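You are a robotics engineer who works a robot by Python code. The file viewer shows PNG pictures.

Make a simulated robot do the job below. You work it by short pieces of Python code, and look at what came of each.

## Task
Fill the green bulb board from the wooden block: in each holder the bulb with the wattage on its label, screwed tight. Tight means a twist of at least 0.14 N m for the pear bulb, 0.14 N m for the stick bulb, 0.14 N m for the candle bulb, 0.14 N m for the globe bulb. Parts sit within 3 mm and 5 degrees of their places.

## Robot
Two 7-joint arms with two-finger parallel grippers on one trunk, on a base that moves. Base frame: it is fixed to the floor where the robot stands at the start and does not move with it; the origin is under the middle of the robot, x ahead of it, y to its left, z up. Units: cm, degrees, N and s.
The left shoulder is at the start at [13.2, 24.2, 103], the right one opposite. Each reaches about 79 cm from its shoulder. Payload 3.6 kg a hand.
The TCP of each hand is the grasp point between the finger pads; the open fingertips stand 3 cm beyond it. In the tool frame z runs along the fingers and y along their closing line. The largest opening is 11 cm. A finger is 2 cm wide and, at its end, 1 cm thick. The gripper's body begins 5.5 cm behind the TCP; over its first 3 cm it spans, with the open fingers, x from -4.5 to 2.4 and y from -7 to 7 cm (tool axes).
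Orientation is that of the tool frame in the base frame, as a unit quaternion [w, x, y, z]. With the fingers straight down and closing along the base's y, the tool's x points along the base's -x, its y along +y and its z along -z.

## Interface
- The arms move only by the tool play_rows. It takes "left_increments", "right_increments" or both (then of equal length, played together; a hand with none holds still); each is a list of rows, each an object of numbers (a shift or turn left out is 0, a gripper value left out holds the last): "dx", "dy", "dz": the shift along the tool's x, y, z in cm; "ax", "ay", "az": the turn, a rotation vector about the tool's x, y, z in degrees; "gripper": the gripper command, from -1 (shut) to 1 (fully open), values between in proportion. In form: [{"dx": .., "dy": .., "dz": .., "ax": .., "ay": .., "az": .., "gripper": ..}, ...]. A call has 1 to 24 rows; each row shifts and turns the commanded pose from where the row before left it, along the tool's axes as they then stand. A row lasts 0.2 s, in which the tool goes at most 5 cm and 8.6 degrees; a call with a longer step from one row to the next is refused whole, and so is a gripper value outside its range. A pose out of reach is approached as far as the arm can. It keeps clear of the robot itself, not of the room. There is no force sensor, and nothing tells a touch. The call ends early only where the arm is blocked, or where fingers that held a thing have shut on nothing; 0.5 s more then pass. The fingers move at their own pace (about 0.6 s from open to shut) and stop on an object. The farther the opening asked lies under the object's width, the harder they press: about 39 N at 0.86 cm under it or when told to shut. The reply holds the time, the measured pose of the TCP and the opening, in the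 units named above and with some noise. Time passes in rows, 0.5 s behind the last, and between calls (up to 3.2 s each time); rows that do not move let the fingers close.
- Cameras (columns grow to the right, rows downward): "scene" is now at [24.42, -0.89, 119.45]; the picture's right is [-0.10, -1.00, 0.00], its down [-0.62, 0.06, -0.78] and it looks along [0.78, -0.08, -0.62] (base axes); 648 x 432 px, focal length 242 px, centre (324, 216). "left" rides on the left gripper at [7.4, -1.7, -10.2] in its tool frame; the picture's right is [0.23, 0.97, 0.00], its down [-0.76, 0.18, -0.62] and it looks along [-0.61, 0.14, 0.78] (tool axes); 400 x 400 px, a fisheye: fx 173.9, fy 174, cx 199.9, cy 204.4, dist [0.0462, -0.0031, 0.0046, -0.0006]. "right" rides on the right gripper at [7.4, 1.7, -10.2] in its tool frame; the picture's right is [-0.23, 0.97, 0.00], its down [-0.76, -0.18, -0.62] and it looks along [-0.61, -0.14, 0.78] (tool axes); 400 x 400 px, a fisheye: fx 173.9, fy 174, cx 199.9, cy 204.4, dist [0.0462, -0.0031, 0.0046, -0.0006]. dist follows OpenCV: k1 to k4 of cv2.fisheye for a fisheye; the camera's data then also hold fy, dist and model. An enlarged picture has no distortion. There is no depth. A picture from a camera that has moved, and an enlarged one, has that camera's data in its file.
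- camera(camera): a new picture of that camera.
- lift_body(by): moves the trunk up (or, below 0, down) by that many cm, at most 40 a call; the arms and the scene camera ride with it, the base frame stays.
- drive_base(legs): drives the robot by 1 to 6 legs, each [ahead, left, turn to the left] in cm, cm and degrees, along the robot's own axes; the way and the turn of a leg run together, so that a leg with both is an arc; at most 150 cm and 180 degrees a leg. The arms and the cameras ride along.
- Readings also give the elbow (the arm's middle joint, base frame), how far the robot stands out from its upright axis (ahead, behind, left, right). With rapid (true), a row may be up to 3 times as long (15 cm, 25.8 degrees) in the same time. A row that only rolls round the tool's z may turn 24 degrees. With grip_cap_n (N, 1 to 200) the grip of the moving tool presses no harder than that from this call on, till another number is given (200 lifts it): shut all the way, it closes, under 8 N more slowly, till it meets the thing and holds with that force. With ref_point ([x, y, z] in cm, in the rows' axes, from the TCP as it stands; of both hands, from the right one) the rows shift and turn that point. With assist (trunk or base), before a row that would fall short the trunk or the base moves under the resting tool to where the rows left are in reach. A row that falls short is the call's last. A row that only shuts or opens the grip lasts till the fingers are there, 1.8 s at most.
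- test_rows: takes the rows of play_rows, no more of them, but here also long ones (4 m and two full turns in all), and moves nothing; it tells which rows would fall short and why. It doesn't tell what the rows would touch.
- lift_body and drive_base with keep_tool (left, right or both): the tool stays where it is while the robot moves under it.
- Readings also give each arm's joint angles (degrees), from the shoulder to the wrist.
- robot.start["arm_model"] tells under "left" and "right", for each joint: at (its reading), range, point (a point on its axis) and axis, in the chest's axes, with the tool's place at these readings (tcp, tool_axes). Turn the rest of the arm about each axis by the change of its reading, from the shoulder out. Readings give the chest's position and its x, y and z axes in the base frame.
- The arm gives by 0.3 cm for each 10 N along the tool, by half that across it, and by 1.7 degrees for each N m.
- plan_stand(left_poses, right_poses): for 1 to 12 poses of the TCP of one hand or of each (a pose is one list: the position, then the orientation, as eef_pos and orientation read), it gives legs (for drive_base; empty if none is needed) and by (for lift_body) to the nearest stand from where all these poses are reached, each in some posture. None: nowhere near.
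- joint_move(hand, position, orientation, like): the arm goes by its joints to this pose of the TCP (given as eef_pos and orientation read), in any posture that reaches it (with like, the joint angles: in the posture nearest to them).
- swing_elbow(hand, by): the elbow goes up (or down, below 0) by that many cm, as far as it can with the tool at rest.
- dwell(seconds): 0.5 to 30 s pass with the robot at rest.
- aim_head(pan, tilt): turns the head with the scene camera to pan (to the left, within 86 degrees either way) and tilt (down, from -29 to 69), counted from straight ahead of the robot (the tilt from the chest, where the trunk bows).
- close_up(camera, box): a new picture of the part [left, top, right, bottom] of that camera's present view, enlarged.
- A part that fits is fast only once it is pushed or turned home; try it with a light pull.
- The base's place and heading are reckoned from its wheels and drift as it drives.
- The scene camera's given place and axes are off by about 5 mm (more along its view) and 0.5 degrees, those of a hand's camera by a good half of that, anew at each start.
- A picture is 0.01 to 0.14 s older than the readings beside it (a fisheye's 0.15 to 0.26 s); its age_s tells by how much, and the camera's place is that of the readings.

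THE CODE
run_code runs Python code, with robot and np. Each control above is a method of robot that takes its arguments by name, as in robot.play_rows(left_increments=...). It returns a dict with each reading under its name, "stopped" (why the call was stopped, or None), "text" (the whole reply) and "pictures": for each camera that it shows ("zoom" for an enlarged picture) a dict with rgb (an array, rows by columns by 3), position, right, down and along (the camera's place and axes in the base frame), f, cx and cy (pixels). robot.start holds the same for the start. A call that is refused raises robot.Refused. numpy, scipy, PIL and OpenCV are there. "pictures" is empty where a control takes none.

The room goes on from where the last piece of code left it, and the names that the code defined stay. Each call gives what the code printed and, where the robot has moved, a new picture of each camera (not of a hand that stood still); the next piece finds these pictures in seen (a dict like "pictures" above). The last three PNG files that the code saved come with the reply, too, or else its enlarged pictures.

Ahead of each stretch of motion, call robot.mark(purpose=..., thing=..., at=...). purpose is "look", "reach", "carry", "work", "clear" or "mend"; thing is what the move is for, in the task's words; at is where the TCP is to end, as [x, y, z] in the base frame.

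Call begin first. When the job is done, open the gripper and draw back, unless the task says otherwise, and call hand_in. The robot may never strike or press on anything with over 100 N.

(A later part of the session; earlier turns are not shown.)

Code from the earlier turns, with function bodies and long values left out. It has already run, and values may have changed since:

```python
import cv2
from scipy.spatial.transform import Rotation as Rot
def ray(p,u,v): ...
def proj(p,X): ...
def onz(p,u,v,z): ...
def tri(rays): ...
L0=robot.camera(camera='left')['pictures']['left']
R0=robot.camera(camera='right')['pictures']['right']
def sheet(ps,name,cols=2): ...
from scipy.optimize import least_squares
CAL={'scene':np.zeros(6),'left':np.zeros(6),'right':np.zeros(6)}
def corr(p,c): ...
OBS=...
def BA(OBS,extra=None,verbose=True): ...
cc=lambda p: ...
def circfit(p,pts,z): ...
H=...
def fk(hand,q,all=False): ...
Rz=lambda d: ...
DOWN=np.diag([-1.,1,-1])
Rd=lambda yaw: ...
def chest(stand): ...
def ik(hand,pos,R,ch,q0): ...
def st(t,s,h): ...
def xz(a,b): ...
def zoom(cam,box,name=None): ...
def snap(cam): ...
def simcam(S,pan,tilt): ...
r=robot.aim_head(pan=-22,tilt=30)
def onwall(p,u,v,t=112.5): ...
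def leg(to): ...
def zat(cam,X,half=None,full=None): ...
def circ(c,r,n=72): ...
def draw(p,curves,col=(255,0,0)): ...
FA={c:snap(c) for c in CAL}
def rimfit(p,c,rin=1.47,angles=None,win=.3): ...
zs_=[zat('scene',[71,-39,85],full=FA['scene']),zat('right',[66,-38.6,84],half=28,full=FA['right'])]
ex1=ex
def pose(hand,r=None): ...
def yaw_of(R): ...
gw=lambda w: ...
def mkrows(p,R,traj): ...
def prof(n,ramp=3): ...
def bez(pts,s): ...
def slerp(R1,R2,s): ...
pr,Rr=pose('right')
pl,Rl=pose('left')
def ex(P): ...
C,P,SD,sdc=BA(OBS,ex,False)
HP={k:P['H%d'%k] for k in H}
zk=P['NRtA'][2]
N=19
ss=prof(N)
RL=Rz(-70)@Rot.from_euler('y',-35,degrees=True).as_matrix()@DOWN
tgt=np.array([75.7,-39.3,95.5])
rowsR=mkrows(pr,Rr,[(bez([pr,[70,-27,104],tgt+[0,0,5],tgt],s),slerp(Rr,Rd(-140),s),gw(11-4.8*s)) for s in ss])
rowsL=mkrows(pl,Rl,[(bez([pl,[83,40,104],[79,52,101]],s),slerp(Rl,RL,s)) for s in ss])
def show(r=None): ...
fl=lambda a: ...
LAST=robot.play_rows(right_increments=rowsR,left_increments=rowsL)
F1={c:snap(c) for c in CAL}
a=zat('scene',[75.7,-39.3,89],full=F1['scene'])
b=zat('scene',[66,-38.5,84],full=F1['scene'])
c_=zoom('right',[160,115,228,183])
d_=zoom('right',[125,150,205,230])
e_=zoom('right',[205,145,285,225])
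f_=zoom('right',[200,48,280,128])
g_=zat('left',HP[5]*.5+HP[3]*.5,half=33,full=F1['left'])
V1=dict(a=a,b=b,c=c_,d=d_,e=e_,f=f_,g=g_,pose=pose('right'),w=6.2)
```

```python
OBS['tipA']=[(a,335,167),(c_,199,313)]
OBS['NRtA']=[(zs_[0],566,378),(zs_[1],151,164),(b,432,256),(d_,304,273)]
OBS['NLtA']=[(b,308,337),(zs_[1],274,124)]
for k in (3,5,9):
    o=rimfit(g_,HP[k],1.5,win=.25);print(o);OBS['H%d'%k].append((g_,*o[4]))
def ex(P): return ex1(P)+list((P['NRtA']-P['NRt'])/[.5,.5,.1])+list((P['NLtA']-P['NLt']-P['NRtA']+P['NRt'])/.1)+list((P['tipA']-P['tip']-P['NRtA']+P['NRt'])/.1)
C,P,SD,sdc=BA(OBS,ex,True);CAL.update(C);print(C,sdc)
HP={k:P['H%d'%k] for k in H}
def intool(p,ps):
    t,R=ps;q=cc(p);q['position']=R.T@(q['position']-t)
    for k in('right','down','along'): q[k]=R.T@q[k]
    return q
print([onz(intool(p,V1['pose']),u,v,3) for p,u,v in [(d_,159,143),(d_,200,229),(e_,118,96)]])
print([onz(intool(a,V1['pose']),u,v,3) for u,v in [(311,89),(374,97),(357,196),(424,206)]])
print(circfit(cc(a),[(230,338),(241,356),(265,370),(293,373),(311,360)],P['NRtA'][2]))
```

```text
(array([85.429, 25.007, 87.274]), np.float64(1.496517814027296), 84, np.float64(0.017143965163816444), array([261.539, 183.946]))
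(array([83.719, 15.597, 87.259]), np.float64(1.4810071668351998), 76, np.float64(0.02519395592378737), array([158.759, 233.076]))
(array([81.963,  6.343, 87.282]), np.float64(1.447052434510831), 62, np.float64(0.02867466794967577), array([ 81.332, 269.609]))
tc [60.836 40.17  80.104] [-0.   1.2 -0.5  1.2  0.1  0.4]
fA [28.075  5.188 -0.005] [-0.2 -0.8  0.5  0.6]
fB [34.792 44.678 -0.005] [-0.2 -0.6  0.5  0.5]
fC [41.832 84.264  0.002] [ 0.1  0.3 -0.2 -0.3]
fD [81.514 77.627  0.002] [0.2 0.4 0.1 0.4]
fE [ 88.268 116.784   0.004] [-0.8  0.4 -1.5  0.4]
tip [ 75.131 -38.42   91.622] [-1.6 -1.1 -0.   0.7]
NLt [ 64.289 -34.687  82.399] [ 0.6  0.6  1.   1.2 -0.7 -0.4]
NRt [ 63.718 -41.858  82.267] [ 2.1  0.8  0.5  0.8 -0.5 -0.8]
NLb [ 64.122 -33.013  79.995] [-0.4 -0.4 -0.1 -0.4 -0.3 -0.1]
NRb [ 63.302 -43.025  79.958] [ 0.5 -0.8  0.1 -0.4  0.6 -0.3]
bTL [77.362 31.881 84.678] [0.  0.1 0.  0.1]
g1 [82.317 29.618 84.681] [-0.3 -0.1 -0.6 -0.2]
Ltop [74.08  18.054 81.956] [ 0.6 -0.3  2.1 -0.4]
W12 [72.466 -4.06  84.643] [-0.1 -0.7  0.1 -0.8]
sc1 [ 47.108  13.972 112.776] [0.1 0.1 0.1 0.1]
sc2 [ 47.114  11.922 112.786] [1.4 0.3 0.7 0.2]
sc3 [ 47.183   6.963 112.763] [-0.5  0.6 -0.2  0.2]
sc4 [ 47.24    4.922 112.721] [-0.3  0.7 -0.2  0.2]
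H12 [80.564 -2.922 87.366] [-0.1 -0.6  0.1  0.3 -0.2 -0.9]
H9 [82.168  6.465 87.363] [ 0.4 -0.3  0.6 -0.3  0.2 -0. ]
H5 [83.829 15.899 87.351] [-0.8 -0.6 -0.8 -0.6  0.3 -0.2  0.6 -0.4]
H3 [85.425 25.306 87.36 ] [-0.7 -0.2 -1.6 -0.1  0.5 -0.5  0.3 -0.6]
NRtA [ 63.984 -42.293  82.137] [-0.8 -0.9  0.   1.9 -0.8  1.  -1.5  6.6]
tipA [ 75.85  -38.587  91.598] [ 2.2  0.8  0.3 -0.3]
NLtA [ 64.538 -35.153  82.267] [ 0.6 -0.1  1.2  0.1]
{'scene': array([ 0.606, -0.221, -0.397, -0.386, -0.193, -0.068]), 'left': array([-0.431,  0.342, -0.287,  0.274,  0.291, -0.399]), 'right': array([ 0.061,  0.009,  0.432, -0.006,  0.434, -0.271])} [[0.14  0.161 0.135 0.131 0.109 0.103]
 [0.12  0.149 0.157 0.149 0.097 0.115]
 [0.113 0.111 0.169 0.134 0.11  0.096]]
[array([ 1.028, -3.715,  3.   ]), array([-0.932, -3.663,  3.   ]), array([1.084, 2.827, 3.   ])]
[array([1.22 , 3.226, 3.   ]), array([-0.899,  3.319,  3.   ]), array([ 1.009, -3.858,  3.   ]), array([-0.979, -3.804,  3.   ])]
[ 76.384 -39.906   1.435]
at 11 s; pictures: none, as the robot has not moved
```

```python
def camM(p):
    M=np.stack([p['right'],p['down'],p['along']],1).astype(float);U,_,Vt=np.linalg.svd(M);return U@Vt
t0,R0_=pose('right',robot.start);p0=robot.start['pictures']['right']
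MT=R0_.T@(p0['position']-t0);MR=R0_.T@camM(p0);print(MT,MR)
def toolpose(p):
    R=camM(p)@MR.T;return p['position']-R@MT,R
print(toolpose(c_)[0],yaw_of(toolpose(c_)[1]),V1['pose'][0])
V1['pose']=toolpose(c_)
OBS['NRtA']=OBS['NRtA'][:3]
OBS['fin1']=[(d_,159,143),(d_,159.1,143)];OBS['fin2']=[(d_,200,229),(d_,200.1,229)];OBS['fin3']=[(e_,118,96),(a,311,89)];OBS['fin4']=[(a,374,97),(a,374.1,97)]
INIT={k:V1['pose'][0]+V1['pose'][1]@np.array(v) for k,v in dict(fin1=[1,-3.1,3],fin2=[-1,-3.1,3],fin3=[1,3.1,3],fin4=[-1,3.1,3]).items()}
FIN=dict(INIT)
def BA(OBS,extra=None,verbose=True):
    names=list(OBS);cams=list(CAL)
    X0=[INIT[n] if n in INIT else tri([ray(corr(p,CAL[p['cam']]),u,v) for p,u,v in OBS[n]])[0] for n in names]
    x0=np.concatenate([np.concatenate([CAL[c] for c in cams]),np.ravel(X0)])
    sig=np.array([.4,.4,.7,.4,.4,.4]+[.22,.22,.35,.22,.22,.22]*2)
    def f(x,rep=False):
        C={c:x[6*i:6*i+6] for i,c in enumerate(cams)};P=dict(zip(names,x[18:].reshape(-1,3)))
        r=list(x[:18]/sig);cache={}
        for n in names:
            e=[]
            for p,u,v in OBS[n]:
                if id(p) not in cache: cache[id(p)]=corr(p,C[p['cam']])
                d=(proj(cache[id(p)],P[n])[0]-(u,v))/(0.6 if p['f']<300 else 1.8);r+=list(d);e+=list(d)
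            if rep: print(n,P[n],np.round(e,1))
        if extra: r+=extra(P)
        return np.array(r)
    s=least_squares(f,x0,loss='soft_l1',f_scale=2)
    if verbose: f(s.x,True)
    cov=np.linalg.pinv(s.jac.T@s.jac);sd=np.sqrt(np.diag(cov))
    return {c:s.x[6*i:6*i+6] for i,c in enumerate(cams)},dict(zip(names,s.x[18:].reshape(-1,3))),dict(zip(names,sd[18:].reshape(-1,3))),sd[:18].reshape(3,6)
ex2=ex
def ex(P): return ex2(P)+list(np.ravel([(P[k]-FIN[k])/.08 for k in FIN]))
C,P,SD,sdc=BA(OBS,ex,True);CAL.update(C);print(C,sdc)
HP={k:P['H%d'%k] for k in H}
print([onz(intool(p,V1['pose']),u,v,3) for p,u,v in [(d_,159,143),(d_,200,229),(e_,118,96)]])
print([onz(intool(a,V1['pose']),u,v,3) for u,v in [(311,89),(374,97),(357,196),(424,206)]])
print(circfit(cc(a),[(230,338),(241,356),(265,370),(293,373),(311,360)],P['NRtA'][2]))
```

```text
[  7.33   1.87 -10.18] [[-0.228 -0.762 -0.606]
 [ 0.974 -0.179 -0.141]
 [-0.001 -0.622  0.783]]
[ 75.54  -39.059  95.625] -139.8259322227196 [ 75.61 -39.32  95.68]
tc [60.862 40.149 80.132] [0.2 0.5 0.1 0.5 0.  0.2]
fA [28.074  5.498 -0.002] [ 0.1 -0.6  0.1  0.6]
fB [34.945 44.934 -0.002] [ 0.1 -0.5  0.1  0.6]
fC [42.142 84.499  0.002] [ 0.4  0.1 -0.5 -0. ]
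fD [81.838 77.608  0.001] [0.3 0.2 0.3 0.3]
fE [ 88.764 116.78    0.002] [-0.5  0.2 -0.8  0.2]
tip [ 75.221 -38.872  91.271] [ 0.4 -0.1  1.   0.8]
NLt [ 63.699 -34.282  82.695] [ 0.   0.3 -0.2  0.2 -0.3  0.1]
NRt [ 63.044 -41.19   82.681] [ 0.2  0.  -0.5 -0.1  0.7 -0. ]
NLb [ 63.724 -32.781  80.099] [-0.8 -0.3 -0.1 -0.6 -0.7  0. ]
NRb [ 62.841 -42.698  80.083] [-0.2 -0.6  0.1 -0.7 -0.1 -0.1]
bTL [77.345 31.845 84.667] [0.  0.1 0.1 0.2]
g1 [82.288 29.569 84.669] [-0.3  0.1 -0.5  0. ]
Ltop [74.069 18.052 81.908] [ 0.6 -0.3  2.  -0.4]
W12 [72.295 -4.055 84.641] [-0.  -0.7  0.1 -0.8]
sc1 [ 47.124  14.122 112.672] [-0. -0. -0. -0.]
sc2 [ 47.132  12.071 112.672] [1.1 0.2 0.6 0.2]
sc3 [ 47.156   7.064 112.662] [-0.3  0.3 -0.1  0.1]
sc4 [ 47.195   5.013 112.626] [-0.2  0.3 -0.1  0.1]
H12 [80.446 -2.752 87.356] [ 0.1 -0.2  0.3  0.6 -0.4 -0.9]
H9 [82.088  6.599 87.346] [0.5 0.  0.4 0.  0.  0.4]
H5 [83.793 16.001 87.334] [-0.6 -0.3 -0.9 -0.3  0.5 -0.2  0.4  0. ]
H3 [85.429 25.384 87.344] [-0.6 -0.1 -1.5 -0.1  0.6 -0.5  0.3 -0.2]
NRtA [ 63.668 -41.138  82.694] [-0.2 -0.4 -0.5  0.7 -0.2  1.2]
tipA [ 75.921 -38.769  91.26 ] [0.1 0.1 0.1 0.2]
NLtA [ 64.298 -34.272  82.719] [ 0.3 -0.3  0.9 -0.3]
fin1 [ 74.264 -35.958  92.655] [ 0.2 -0.   0.2 -0. ]
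fin2 [ 72.782 -37.245  92.619] [0.2 0.1 0.1 0.1]
fin3 [ 78.425 -40.872  92.587] [-0.7 -0.1  0.6 -0.4]
fin4 [ 76.789 -42.074  92.645] [0.1 0.2 0.  0.2]
{'scene': array([ 0.458, -0.028, -0.447, -0.313, -0.053,  0.093]), 'left': array([-0.295,  0.276, -0.244,  0.242,  0.107, -0.16 ]), 'right': array([ 0.263, -0.144,  0.539,  0.061,  0.408, -0.08 ])} [[0.118 0.115 0.093 0.132 0.099 0.1  ]
 [0.103 0.112 0.104 0.148 0.091 0.111]
 [0.067 0.06  0.096 0.113 0.095 0.092]]
[array([ 1.021, -3.197,  3.   ]), array([-0.915, -3.151,  3.   ]), array([1.043, 3.278, 3.   ])]
[array([1.1  , 3.136, 3.   ]), array([-1.009,  3.202,  3.   ]), array([ 0.927, -3.942,  3.   ]), array([-1.05 , -3.912,  3.   ])]
[ 75.888 -38.875   1.409]
at 11 s; pictures: none, as the robot has not moved
```

```python
for hand,r_,p in (('right',robot.start,R0),('left',robot.start,L0),('right',r,R0),('right',LAST,c_),('right',LAST,seen['right']),('left',LAST,g_)):
    t,R=pose(hand,r_);print(hand,R.T@(p['position']-t),R.T@p['along'])
print([k for k in LAST['pictures']], [snap('right')['position'] for i in range(3)])
MT=np.array([7.39,1.725,-10.17])
V1['pose']=toolpose(c_);print(V1['pose'][0])
FIN={k:V1['pose'][0]+V1['pose'][1]@np.array(v) for k,v in dict(fin1=[1,-3.15,3],fin2=[-1,-3.15,3],fin3=[1,3.15,3],fin4=[-1,3.15,3]).items()}
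C,P,SD,sdc=BA(OBS,ex,False);CAL.update(C);print(C)
HP={k:P['H%d'%k] for k in H};print(HP,P['tipA'],circfit(cc(a),[(230,338),(241,356),(265,370),(293,373),(311,360)],P['NRtA'][2]))
print([onz(intool(p,V1['pose']),u,v,3) for p,u,v in [(d_,159,143),(d_,200,229),(e_,118,96)]])
def profile(p,xy,zs,mask):
    k=cc(p);out=[]
    for z in zs:
        best=0
        for r_ in np.arange(.1,3.2,.02):
            uv=proj(k,circ([*xy,z],r_,60)).astype(int)
            if mask[np.clip(uv[:,1],0,mask.shape[0]-1),np.clip(uv[:,0],0,mask.shape[1]-1)].all(): best=r_
        out.append(best)
    return np.array(out)
im=a['rgb'].astype(int);m=((im[...,0]-im[...,2])<22).astype(np.uint8);m=cv2.morphologyEx(m,cv2.MORPH_CLOSE,np.ones((3,3)))>0
zz=np.arange(83,91.5,.25);print(dict(zip(fl(zz),fl(np.round(profile(a,P['tipA'][:2],zz,m),2)))))
```

```text
right [  7.33   1.87 -10.18] [-0.606 -0.141  0.783]
left [  7.413  -1.505 -10.037] [-0.607  0.142  0.782]
right [  7.38    1.87  -10.165] [-0.607 -0.141  0.782]
right [  7.473   1.614 -10.106] [-0.608 -0.14   0.782]
right [  7.473   1.614 -10.106] [-0.608 -0.14   0.782]
left [  7.421  -1.795 -10.327] [-0.607  0.143  0.782]
[] [array([ 82.38, -35.78, 105.79]), array([ 82.38, -35.78, 105.79]), array([ 82.38, -35.78, 105.79])]
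[ 75.588 -39.208  95.635]
{'scene': array([ 0.343, -0.105, -0.533, -0.297,  0.011,  0.114]), 'left': array([-0.207,  0.367, -0.309,  0.219,  0.061, -0.138]), 'right': array([ 0.403, -0.102,  0.407,  0.042,  0.322, -0.045])}
{12: array([80.463, -2.666, 87.478]), 9: array([82.115,  6.675, 87.466]), 5: array([83.826, 16.076, 87.455]), 3: array([85.47 , 25.452, 87.465])} [ 75.97  -38.872  91.286] [ 75.895 -38.867   1.411]
[array([ 1.045, -3.266,  3.   ]), array([-0.911, -3.222,  3.   ]), array([1.06 , 3.272, 3.   ])]
{83.0: 0.56, 83.25: 0.9, 83.5: 1.26, 83.75: 1.26, 84.0: 1.32, 84.25: 0.98, 84.5: 0.62, 84.75: 0.24, 85.0: 0.0, 85.25: 0.12, 85.5: 0.44, 85.75: 0.74, 86.0: 1.06, 86.25: 1.24, 86.5: 1.3, 86.75: 1.32, 87.0: 1.4, 87.25: 1.52, 87.5: 1.58, 87.75: 1.62, 88.0: 1.6, 88.25: 1.52, 88.5: 1.46, 88.75: 1.4, 89.0: 1.32, 89.25: 1.24, 89.5: 1.14, 89.75: 1.08, 90.0: 0.96, 90.25: 0.82, 90.5: 0.7, 90.75: 0.56, 91.0: 0.38, 91.25: 0.14}
at 11 s; pictures: none, as the robot has not moved
```

```python
print(toolpose(c_)[0]-toolpose(FA['right'])[0],tgt-pr)
def now(): return toolpose(snap('right'))
CMD=[toolpose(FA['right'])[0]+tgt-pr,Rd(-140)];CMD[0]=(CMD[0]+now()[0])/2
def go(traj,**kw):
    global LAST,CMD
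    rows=mkrows(CMD[0],CMD[1],traj)
    rows=[{k:v for k,v in r_.items() if k=='gripper' or abs(v)>1e-6} or {'dx':0.} for r_ in rows]
    LAST=robot.play_rows(right_increments=rows,**kw);CMD=[np.array(traj[-1][0],float),traj[-1][1]];show()
    if LAST['stopped']: print(LAST['text']);raise RuntimeError('stopped')
def test(traj): print(robot.test_rows(right_increments=mkrows(CMD[0],CMD[1],traj))['text'])
def grip(g,cap=None):
    global LAST
    LAST=robot.play_rows(right_increments=[{'gripper':float(g)}],**({'grip_cap_n':cap} if cap else {}));show()
G=np.array([75.93,-38.87,87.6]);p=CMD[0]
robot.mark(purpose='reach',thing='candle bulb (3 W)',at=fl(G))
go([(bez([p,G+[0,0,5],G+[0,0,2.5],G],s),Rd(-140)) for s in prof(5,2)]+[(G,Rd(-140)),(G,Rd(-140),-1)],grip_cap_n=15)
```

```text
[ 11.431 -29.991 -10.068] [ 11.64 -29.95 -10.22]
t 14.3 stop None p [ 75.78 -39.02  87.78] yaw -139.87 tilt [ 0.04 -0.11] w 3.49 q [113.4, 77.0, -89.6, 91.5, -128.1, 117.3, -75.1] chest [45.21, 16.89, 103.65]
at 14 s; pictures: scene, right
```

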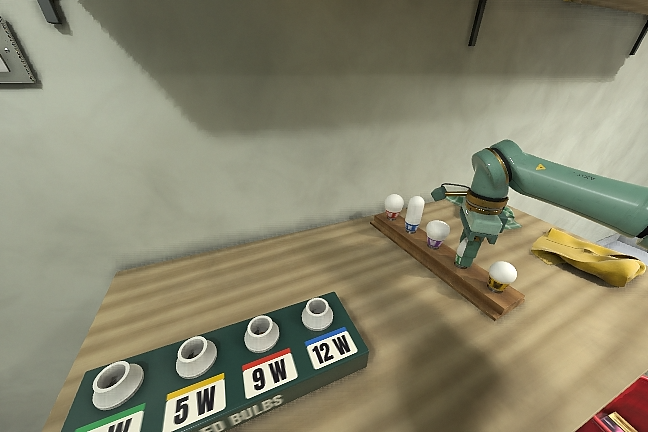

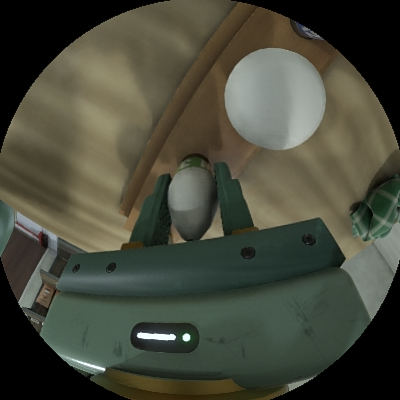

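```python
print(now()[0])
a2=zat('scene',[75.9,-38.9,88]);c2=zoom('right',[140,140,245,245]);sheet([a2,c2],'sh')
ch=(np.array(LAST['chest position']),np.array(LAST['chest axes']).T)
for z in (97,92): print(ik('right',[*HP[3][:2],z],Rd(0),ch,np.array(LAST['right_joint angles']))[:2])
def path(pts,n,ramp=3,rad=4):
    # polyline with rounded corners, sampled with a smooth speed profile
    pts=[np.array(p,float) for p in pts];D=[pts[0]]
    for i in range(1,len(pts)-1):
        a,b,c=pts[i-1:i+2];ra,rb=(rad[i-1] if isinstance(rad,list) else (rad,rad))
        p0=b+(a-b)*min(ra/np.linalg.norm(a-b),1);p1=b+(c-b)*min(rb/np.linalg.norm(c-b),1)
        D+=[bez([p0,b,p1],s) for s in np.linspace(0,1,20)]
    D.append(pts[-1]);D=np.array(D);L=np.r_[0,np.cumsum(np.linalg.norm(np.diff(D,axis=0),axis=1))]
    s=prof(n,ramp);return np.stack([np.interp(s*L[-1],L,D[:,i]) for i in range(3)],1),s
T=np.array([*HP[3][:2],96.2])
pp,s=path([G,G+[0,0,10.5],[78,-5,98.5],T+[0,0,1.5],T],24,4,[(6,6),(10,10),(5,1.5)])
yw=-140+145*np.r_[0,0,prof(22,3)]
traj=[(p,Rd(y)) for p,y in zip(pp,yw)];print(np.linalg.norm(np.diff(pp,axis=0),axis=1).max(),pp[:6]);test(traj)
```

```text
[ 75.882 -38.801  87.659]
(array([ 123.429,  -18.411,  -83.371,   57.915, -121.135,  122.857,
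       -154.748]), np.float64(0.001861740272879808))
(array([ 116.987,  -17.279,  -85.079,   62.286, -123.421,  118.062,
       -149.806]), np.float64(0.0016014608276139013))
3.5296787171347614 [[ 75.93  -38.87   88.482]
 [ 75.93  -38.87   90.247]
 [ 75.932 -38.838  92.894]
 [ 75.999 -37.735  96.193]
 [ 76.18  -34.777  97.964]
 [ 76.395 -31.268  98.19 ]]
every row is in reach
at 14 s; pictures: scene, sh.png
```

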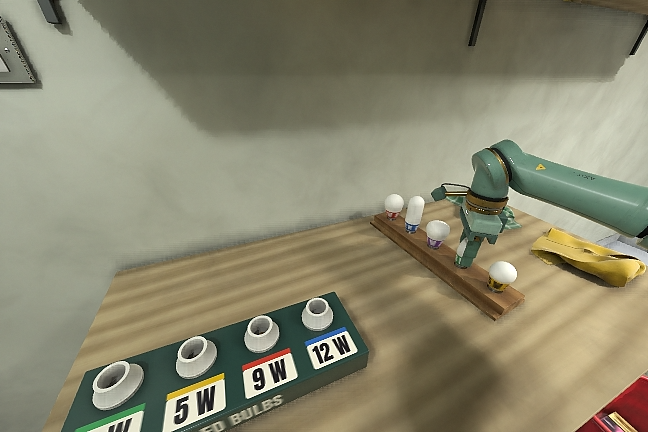

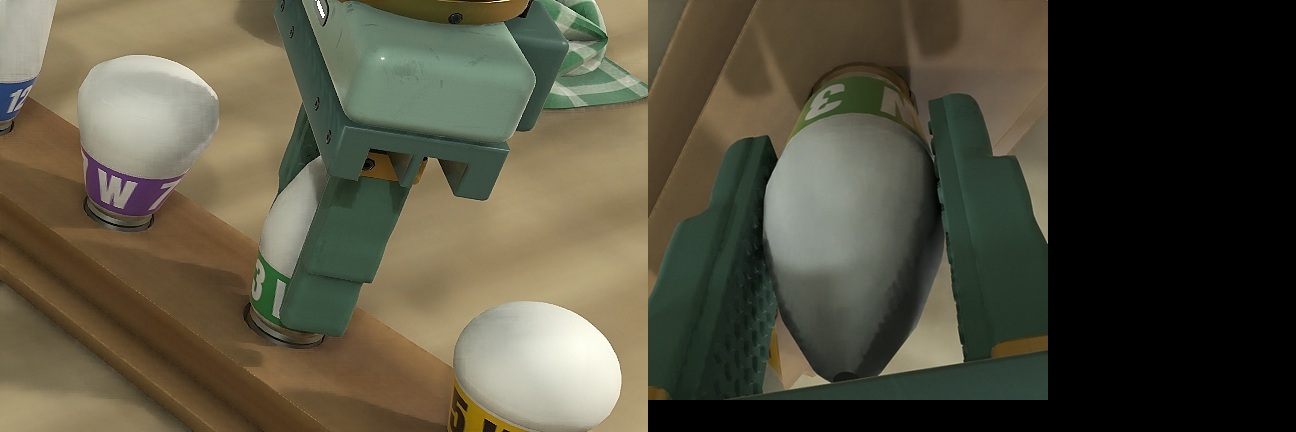

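```python
yw=-140+150*np.r_[0,0,prof(22,3)]
traj=[(p,Rd(y)) for p,y in zip(pp,yw)]
robot.mark(purpose='carry',thing='candle bulb (3 W)',at=fl([*HP[3][:2],93.0]))
go(traj)
def views(k,dz=2,name='sh',ov=True):
    X=HP[k]+[0,0,dz]
    vs=[zat('scene',X,half=48),zat('left',X,half=24),zoom('right',[140,115,245,220])]
    sheet([draw(v,[circ(HP[k],1.5,36)]) if ov else v for v in vs],name,2);return vs
vs=views(3);print(now()[0])
```

```text
t 19.6 stop None p [85.39 25.45 96.5 ] yaw 10.1 tilt [0. 0.] w 3.49 q [127.5, -18.0, -90.4, 58.3, -109.5, 115.5, -161.8] chest [45.23, 16.91, 103.63]
[85.72  25.528 96.509]
at 20 s; pictures: scene, right, sh.png
```

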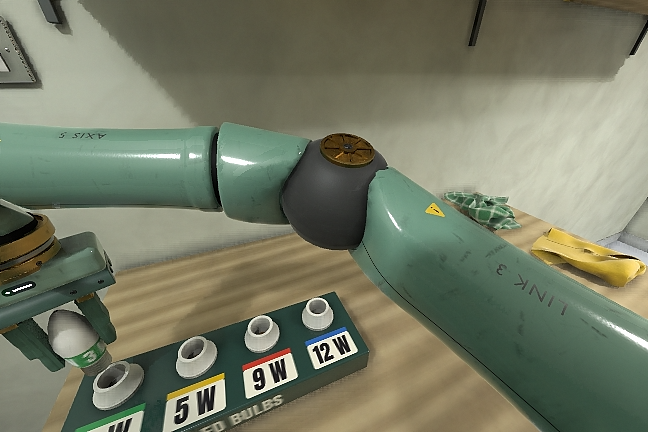

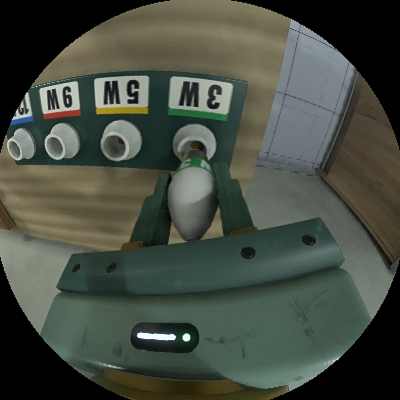

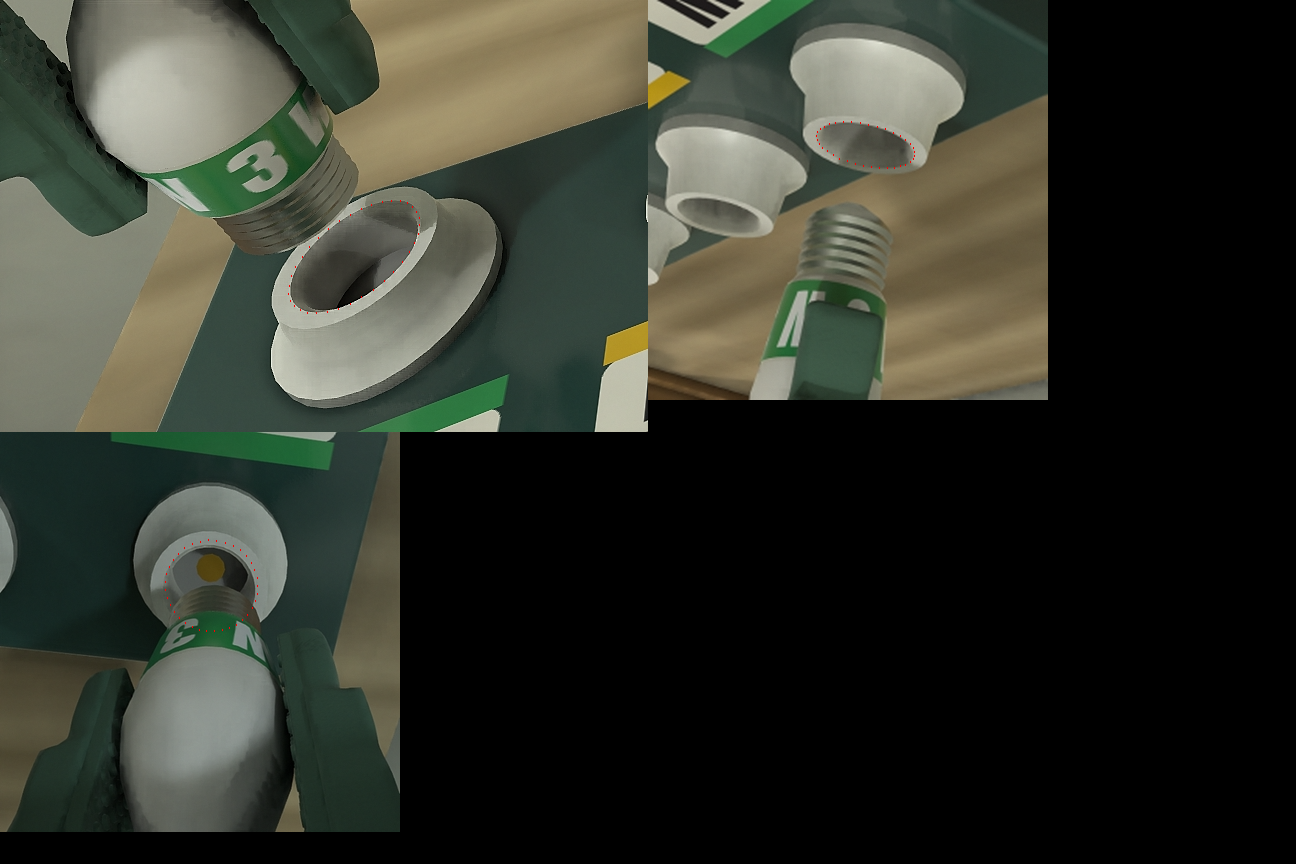

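```python
def elev(p,c,z0,z1,hw=3.2,sc=70,refit=True,marks=(1.32,)):
    k=cc(p);c=np.array(c,float)
    if refit:
        o=rimfit(p,c,1.5,win=.25);c=o[0];print(' rim',p['cam'],c,round(o[1],3),o[2])
    d=c[:2]-k['position'][:2];d/=np.linalg.norm(d);e=np.array([d[1],-d[0]])
    xs=(np.arange(int(2*hw*sc))+.5)/sc-hw;zs=z1-(np.arange(int((z1-z0)*sc))+.5)/sc
    XX,ZZ=np.meshgrid(xs,zs);X=np.stack([c[0]+XX*e[0],c[1]+XX*e[1],ZZ],-1).reshape(-1,3)
    uv=proj(k,X).reshape(*XX.shape,2).astype(np.float32)-.5
    raw=cv2.remap(p['rgb'],uv[...,0],uv[...,1],cv2.INTER_CUBIC);im=raw.copy()
    for m in (0,)+tuple(marks)+tuple(-x for x in marks): im[::5,int((m+hw)*sc)]=(255,0,0)
    for z in range(int(np.ceil(z0)),int(z1)+1):
        v=int((z1-z)*sc);cv2.line(im,(0,v),(12,v),(255,255,0),1);cv2.putText(im,str(z),(14,v+4),0,.4,(255,255,0),1)
    print(' right in',p['cam'],'is',e,'slope',round((k['position'][2]-c[2])/np.linalg.norm(c[:2]-k['position'][:2]),2))
    return dict(rgb=im,raw=raw,e=e,c=c)
E=[elev(v,HP[3],84,96) for v in vs[:2]];sheet(E,'sh')
```

```text
rim scene [85.45  25.421 87.465] 1.489 86
 right in scene is [ 0.446 -0.895] slope 1.05
 rim left [85.475 25.385 87.465] 1.491 80
 right in left is [-0.948 -0.319] slope 0.46
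at 20 s; pictures: sh.png
```

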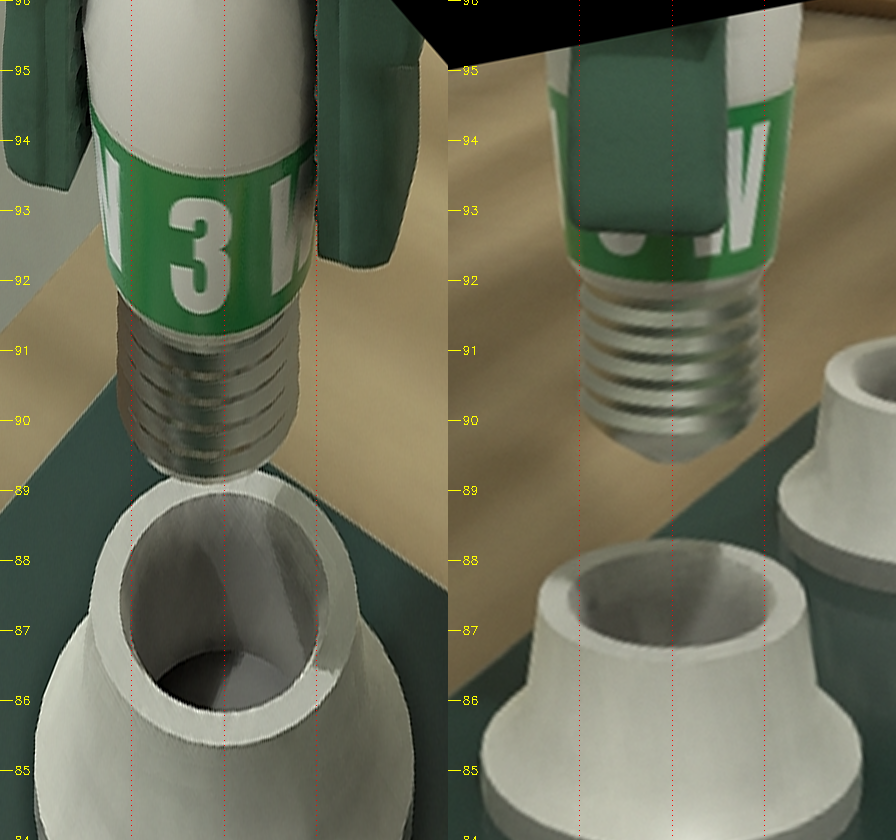

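```python
AX={3:T[:2]+[0.07,-0.25]}
p=CMD[0];T2=np.array([*AX[3],92.5])
go([(bez([p,T2+[0,0,3.2],T2+[0,0,2.2],T2+[0,0,1.1],T2],s),Rd(10+8*s)) for s in prof(6,2)])
vs=views(3);print(now()[0])
E2=[elev(v,HP[3],84,96,refit=False) for v in vs[:2]];sheet(E2,'sh2')
```

```text
t 21.0 stop None p [85.47 25.21 93.22] yaw 17.94 tilt [0.19 0.26] w 3.49 q [123.7, -16.7, -91.9, 62.1, -110.0, 110.9, -165.3] chest [45.04, 16.96, 103.6]
[85.539 25.296 93.132]
 right in scene is [ 0.445 -0.895] slope 1.04
 right in left is [-0.947 -0.321] slope 0.46
at 21 s; pictures: scene, right, sh.png, sh2.png
```

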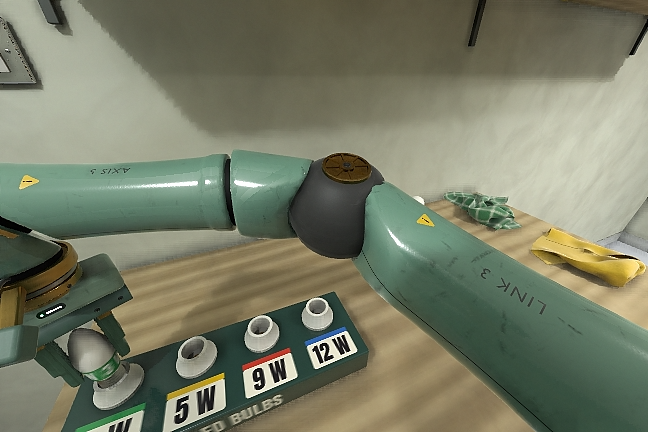

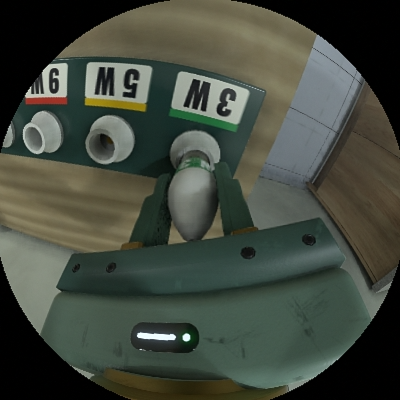

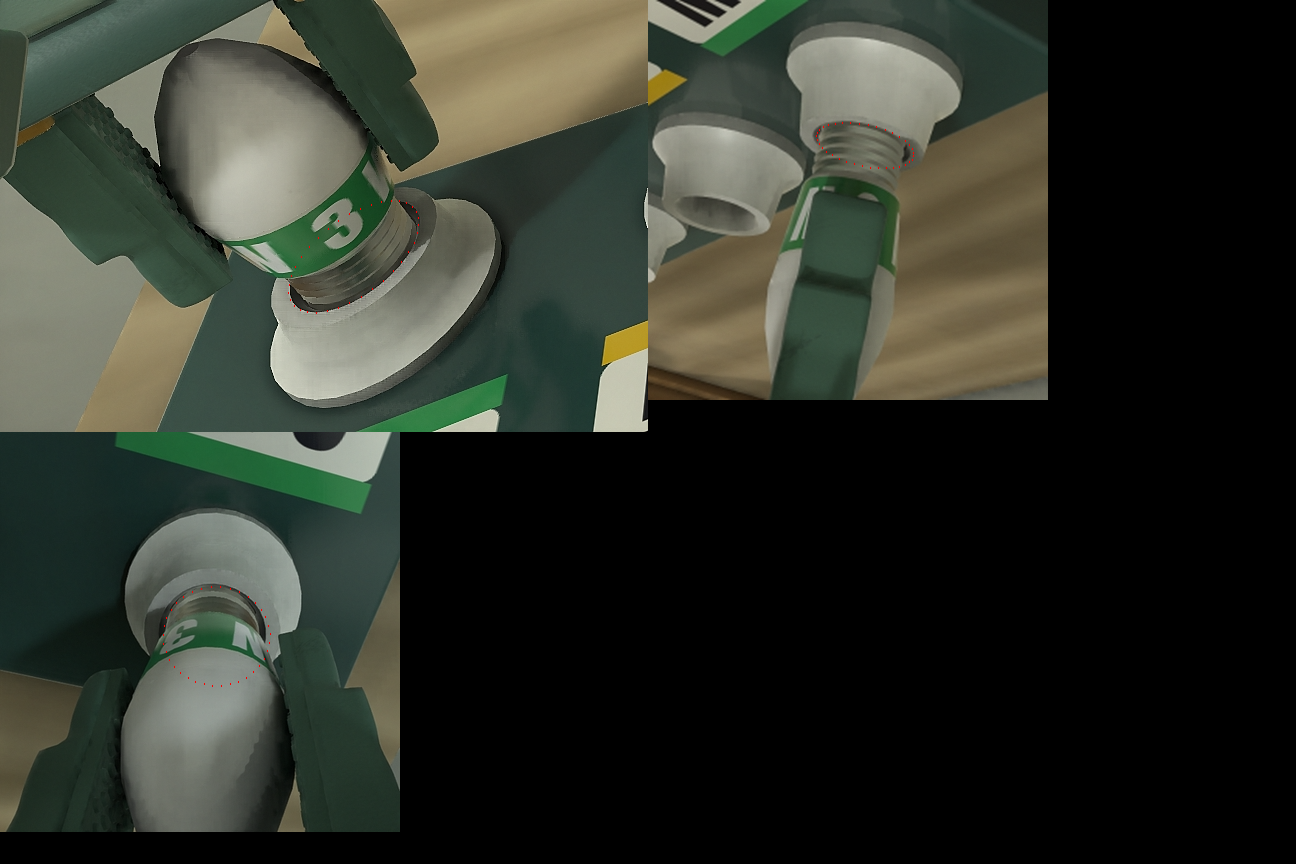

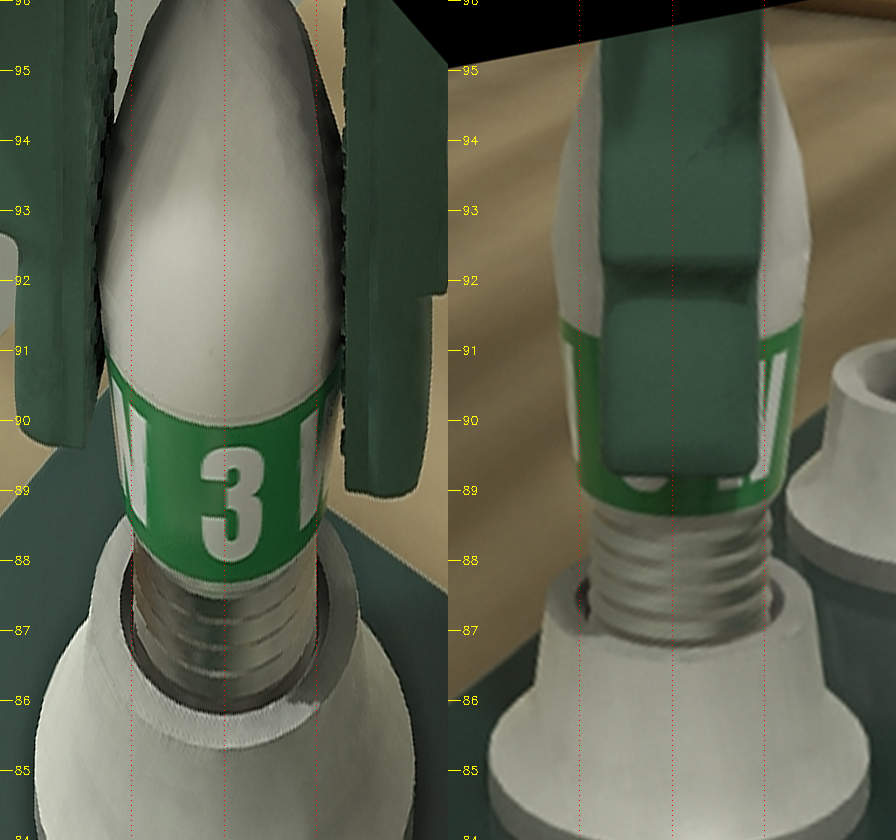

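```python
YAW=18.
def rolltraj(deg,dz=0,step=23.8):
    n=int(np.ceil(abs(deg)/step))+1;s=prof(n,2);p=CMD[0]
    return [(p+[0,0,dz*x],Rd(YAW-deg*x)) for x in s]
def roll(deg,dz=0,step=23.8,**kw):
    global YAW
    tr=rolltraj(deg,dz,step);YAW-=deg
    if dz and step>8.5: kw['rapid']=True
    go(tr,**kw);print('cmd yaw',(YAW+180)%360-180,'cam yaw',round(yaw_of(now()[1]),2),'cam p',now()[0],'cmd',CMD[0])
t_=robot.test_rows(right_increments=mkrows(*CMD,rolltraj(330)))['text'];print(t_)
assert 'every row' in t_
robot.mark(purpose='work',thing='candle bulb (3 W)',at=fl([*AX[3],92.5]))
roll(330)
vs=views(3)
E3=[elev(v,HP[3],84,96,refit=False) for v in vs[:2]];sheet(E3,'sh2')
```

```text
every row is in reach
t 24.3 stop None p [85.39 25.21 92.79] yaw 48.31 tilt [0.47 0.08] w 3.49 q [110.9, -17.9, -75.0, 62.8, -141.7, 130.2, 154.8] chest [45.0, 16.92, 103.77]
cmd yaw 48.0 cam yaw 48.29 cam p [85.558 25.325 92.775] cmd [85.54  25.202 92.5  ]
 right in scene is [ 0.445 -0.895] slope 1.05
 right in left is [-0.948 -0.32 ] slope 0.46
at 24 s; pictures: scene, right, sh.png, sh2.png
```

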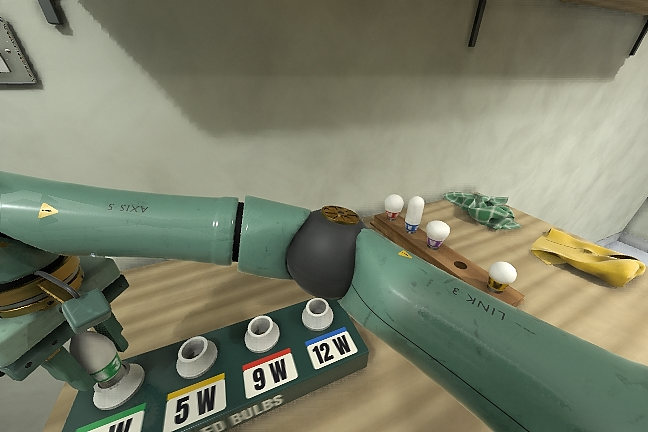

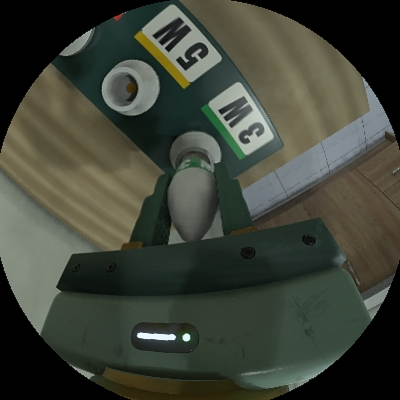

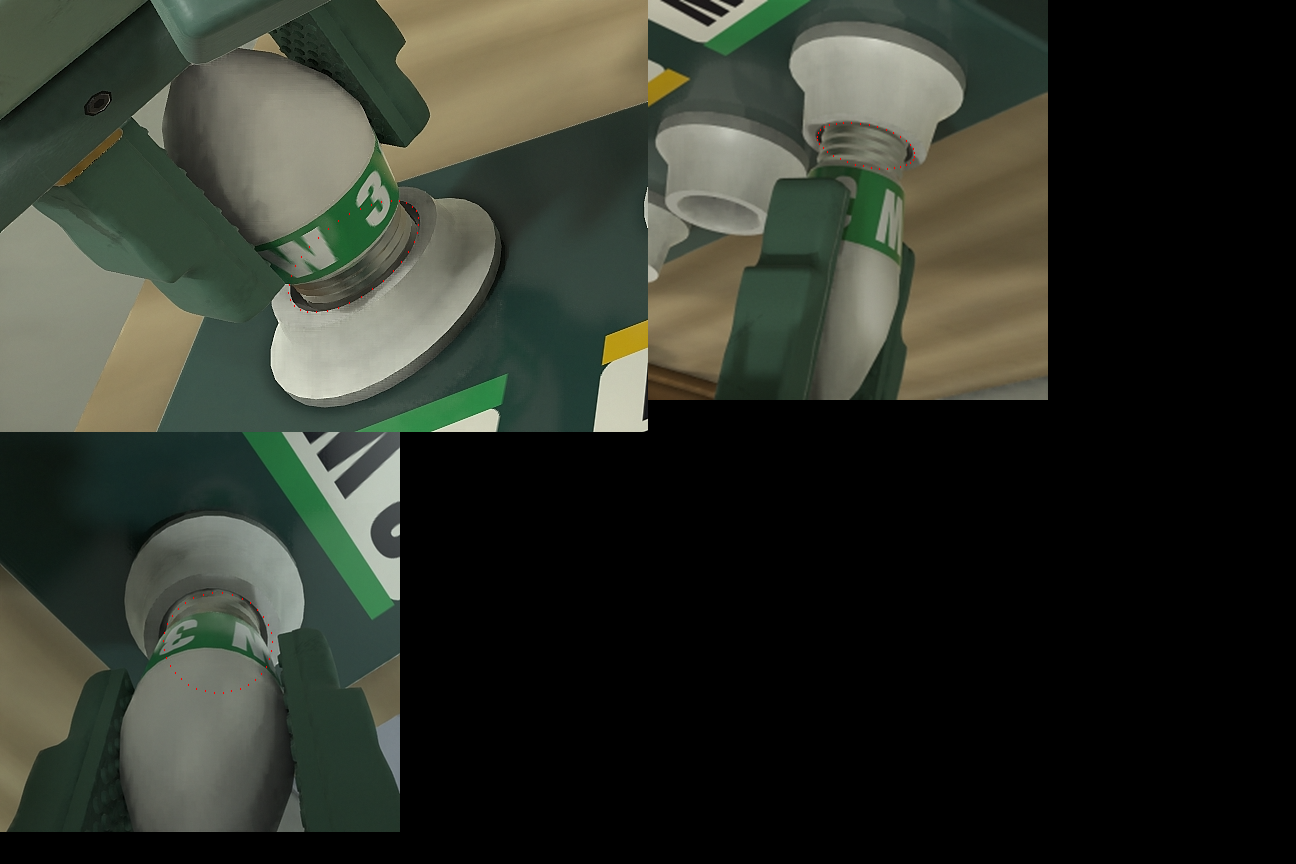

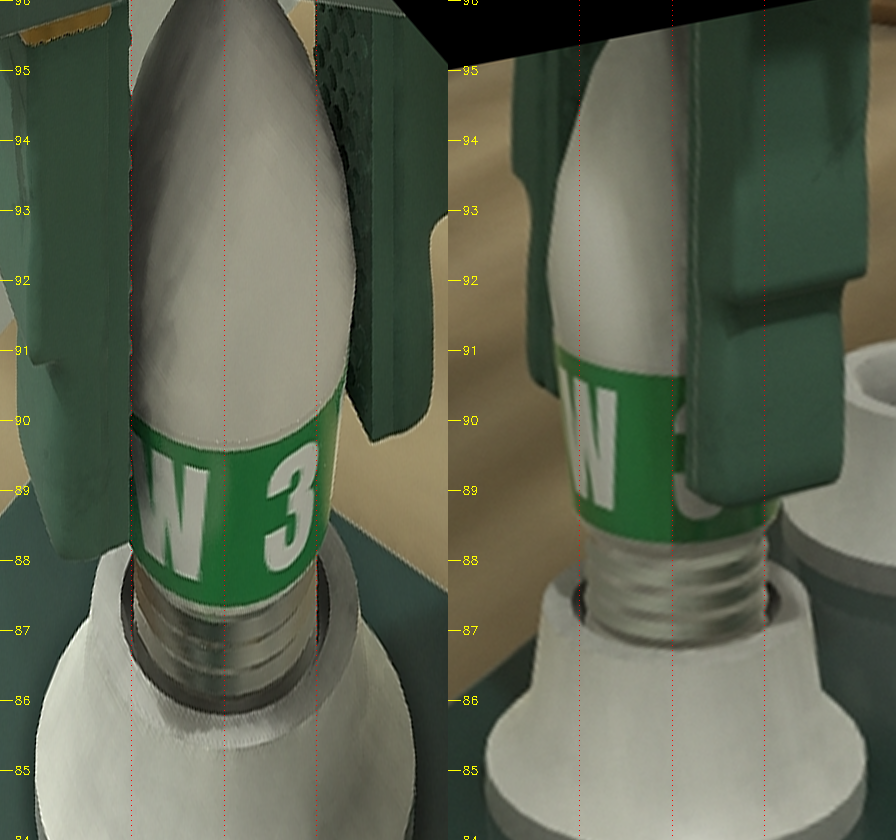

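```python
def strokerows(p,yaw,deg,dz0=0,dz1=0):
    sg=np.sign(deg);mid=abs(deg)-16;n=int(np.ceil(mid/23.8))
    an=np.cumsum([8]+[mid/n]*n+[8])*sg
    tr=[(p+[0,0,dz0],Rd(yaw-x)) for x in an];tr[-1]=(p+[0,0,dz0+dz1],tr[-1][1]);return tr
def stroke(deg,dz0=0,dz1=0,pre=None,post=None,**kw):
    global YAW
    tr=strokerows(CMD[0],YAW,deg,dz0,dz1);YAW-=deg
    if pre is not None: tr=[(CMD[0],CMD[1],pre)]+tr
    if post is not None: tr=tr+[(*tr[-1][:2],post)]
    go(tr,**kw);t,R=now();print('  cmd yaw',round((YAW+180)%360-180,2),'cam yaw',round(yaw_of(R),2),'cam p',t,'cmd',CMD[0])
def look(k,before=None):
    X=HP[k]+[0,0,2]
    vs=[zat('scene',X,half=48),zat('left',X,half=24),zoom('right',[140,115,245,220])]
    E=[elev(v,HP[k],85,95,refit=False,sc=60) for v in vs[:2]]
    sheet(E+([before] if before else [])+[vs[2]],'sh',4);return vs
stroke(-320,pre=gw(5.0),post=-1)
b0=zoom('right',[140,115,245,220])
stroke(322,-.25,-.08)
vs=look(3,b0)
```

```text
t 29.5 stop None p [85.53 25.34 92.6 ] yaw 7.68 tilt [-0.02  0.23] w 3.62 q [127.9, -17.0, -98.7, 62.6, -99.2, 104.0, -153.3] chest [45.18, 16.93, 103.67]
  cmd yaw 8.0 cam yaw 7.83 cam p [85.522 25.396 92.667] cmd [85.54  25.202 92.5  ]
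t 32.8 stop None p [85.58 25.24 92.24] yaw 45.9 tilt [0.21 0.09] w 3.62 q [111.1, -17.8, -76.1, 62.9, -140.0, 128.8, 158.3] chest [45.21, 16.88, 103.62]
  cmd yaw 46.0 cam yaw 45.9 cam p [85.54  25.366 92.298] cmd [85.54  25.202 92.17 ]
 right in scene is [ 0.448 -0.894] slope 1.05
 right in left is [-0.948 -0.32 ] slope 0.46
at 33 s; pictures: scene, right, sh.png
```

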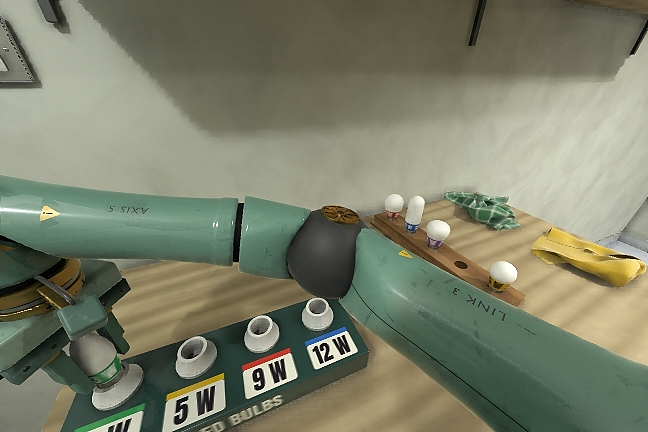

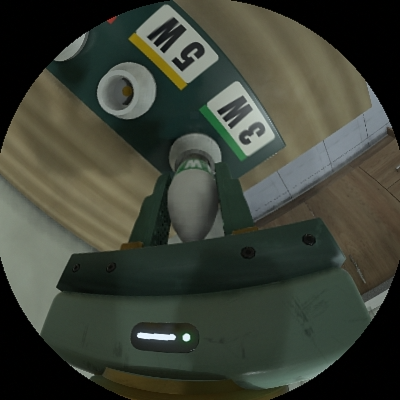

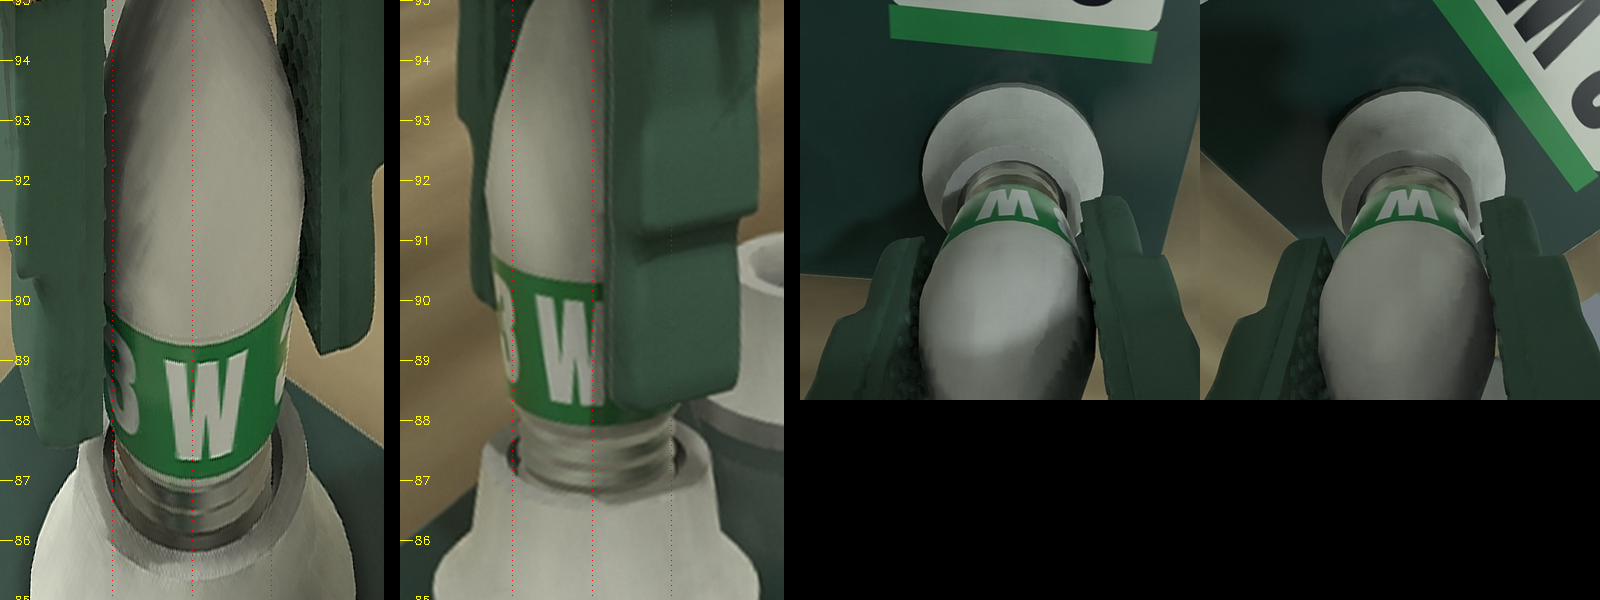

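```python
stroke(-328,pre=gw(5.0),post=-1)
b0=zoom('right',[140,115,245,220])
stroke(328,-.25,-.08)
vs=look(3,b0)
```

```text
t 38.1 stop None p [85.56 25.24 92.28] yaw 13.89 tilt [-0.03  0.23] w 3.63 q [127.6, -17.0, -98.7, 62.8, -99.5, 104.0, -159.2] chest [45.19, 16.93, 103.62]
  cmd yaw 14.0 cam yaw 13.99 cam p [85.544 25.228 92.285] cmd [85.54  25.202 92.17 ]
t 41.6 stop None p [85.46 25.19 92.05] yaw 45.9 tilt [0.32 0.13] w 3.63 q [110.2, -17.6, -75.7, 63.4, -141.2, 129.1, 158.1] chest [45.18, 16.94, 103.7]
  cmd yaw 46.0 cam yaw 45.94 cam p [85.584 25.397 91.925] cmd [85.54  25.202 91.84 ]
 right in scene is [ 0.446 -0.895] slope 1.05
 right in left is [-0.948 -0.319] slope 0.46
at 42 s; pictures: scene, sh.png
```

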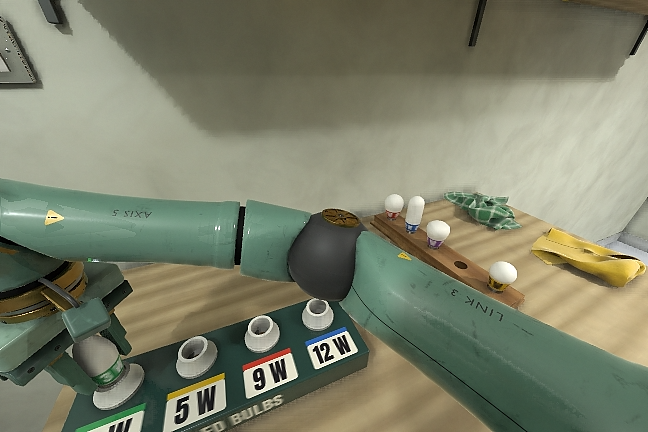

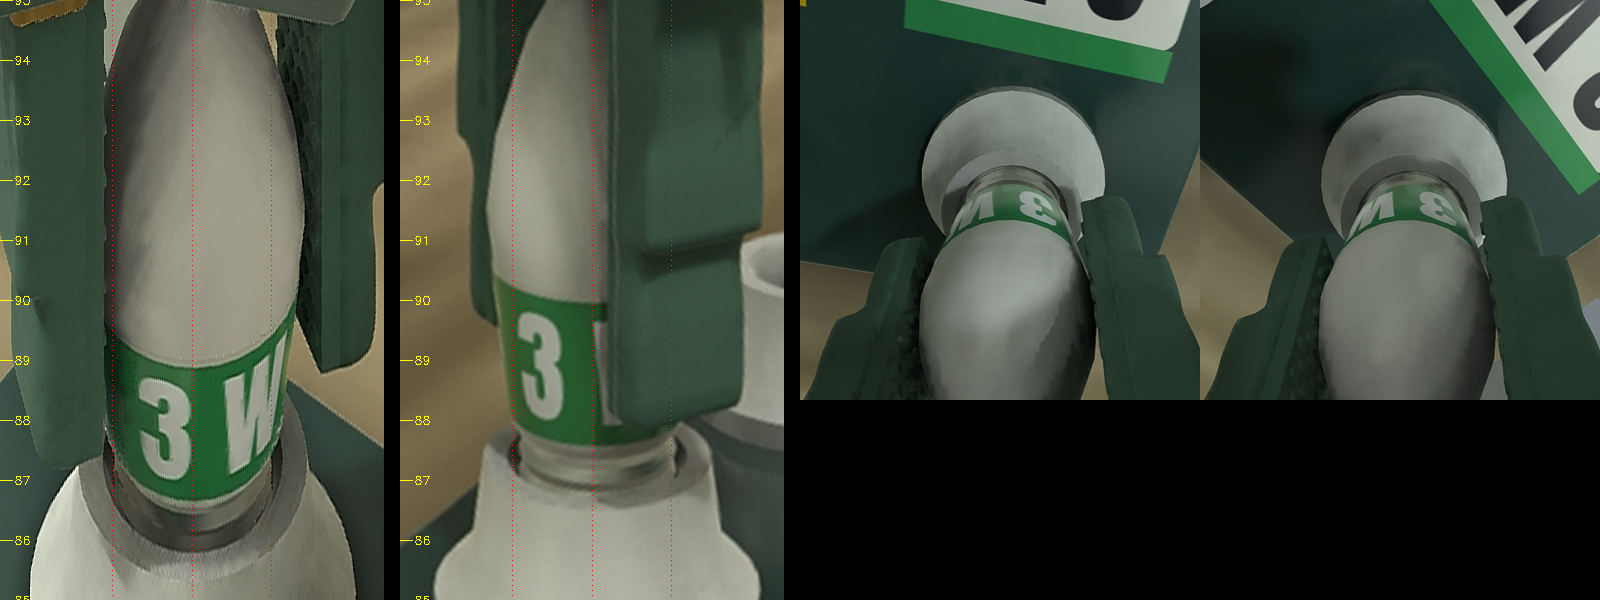

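```python
stroke(-328,pre=gw(5.0),post=-1)
b0=zoom('right',[140,115,245,220])
stroke(160,-.12,-.03)
vs=look(3,b0)
```

```text
t 46.5 stop None p [85.42 25.21 92.09] yaw 14.25 tilt [-0.03  0.23] w 3.61 q [127.6, -17.0, -99.3, 63.0, -98.7, 103.0, -159.0] chest [45.16, 16.9, 103.67]
  cmd yaw 14.0 cam yaw 14.18 cam p [85.484 25.377 92.083] cmd [85.54  25.202 91.84 ]
t 48.7 stop None p [85.47 25.15 91.95] yaw -145.45 tilt [0.18 0.18] w 3.59 q [122.1, -16.3, -92.1, 63.5, -111.1, 110.1, -0.7] chest [45.14, 16.92, 103.69]
  cmd yaw -146.0 cam yaw -145.5 cam p [85.25  25.222 91.99 ] cmd [85.54  25.202 91.69 ]
 right in scene is [ 0.446 -0.895] slope 1.05
 right in left is [-0.947 -0.32 ] slope 0.46
at 49 s; pictures: scene, right, sh.png
```

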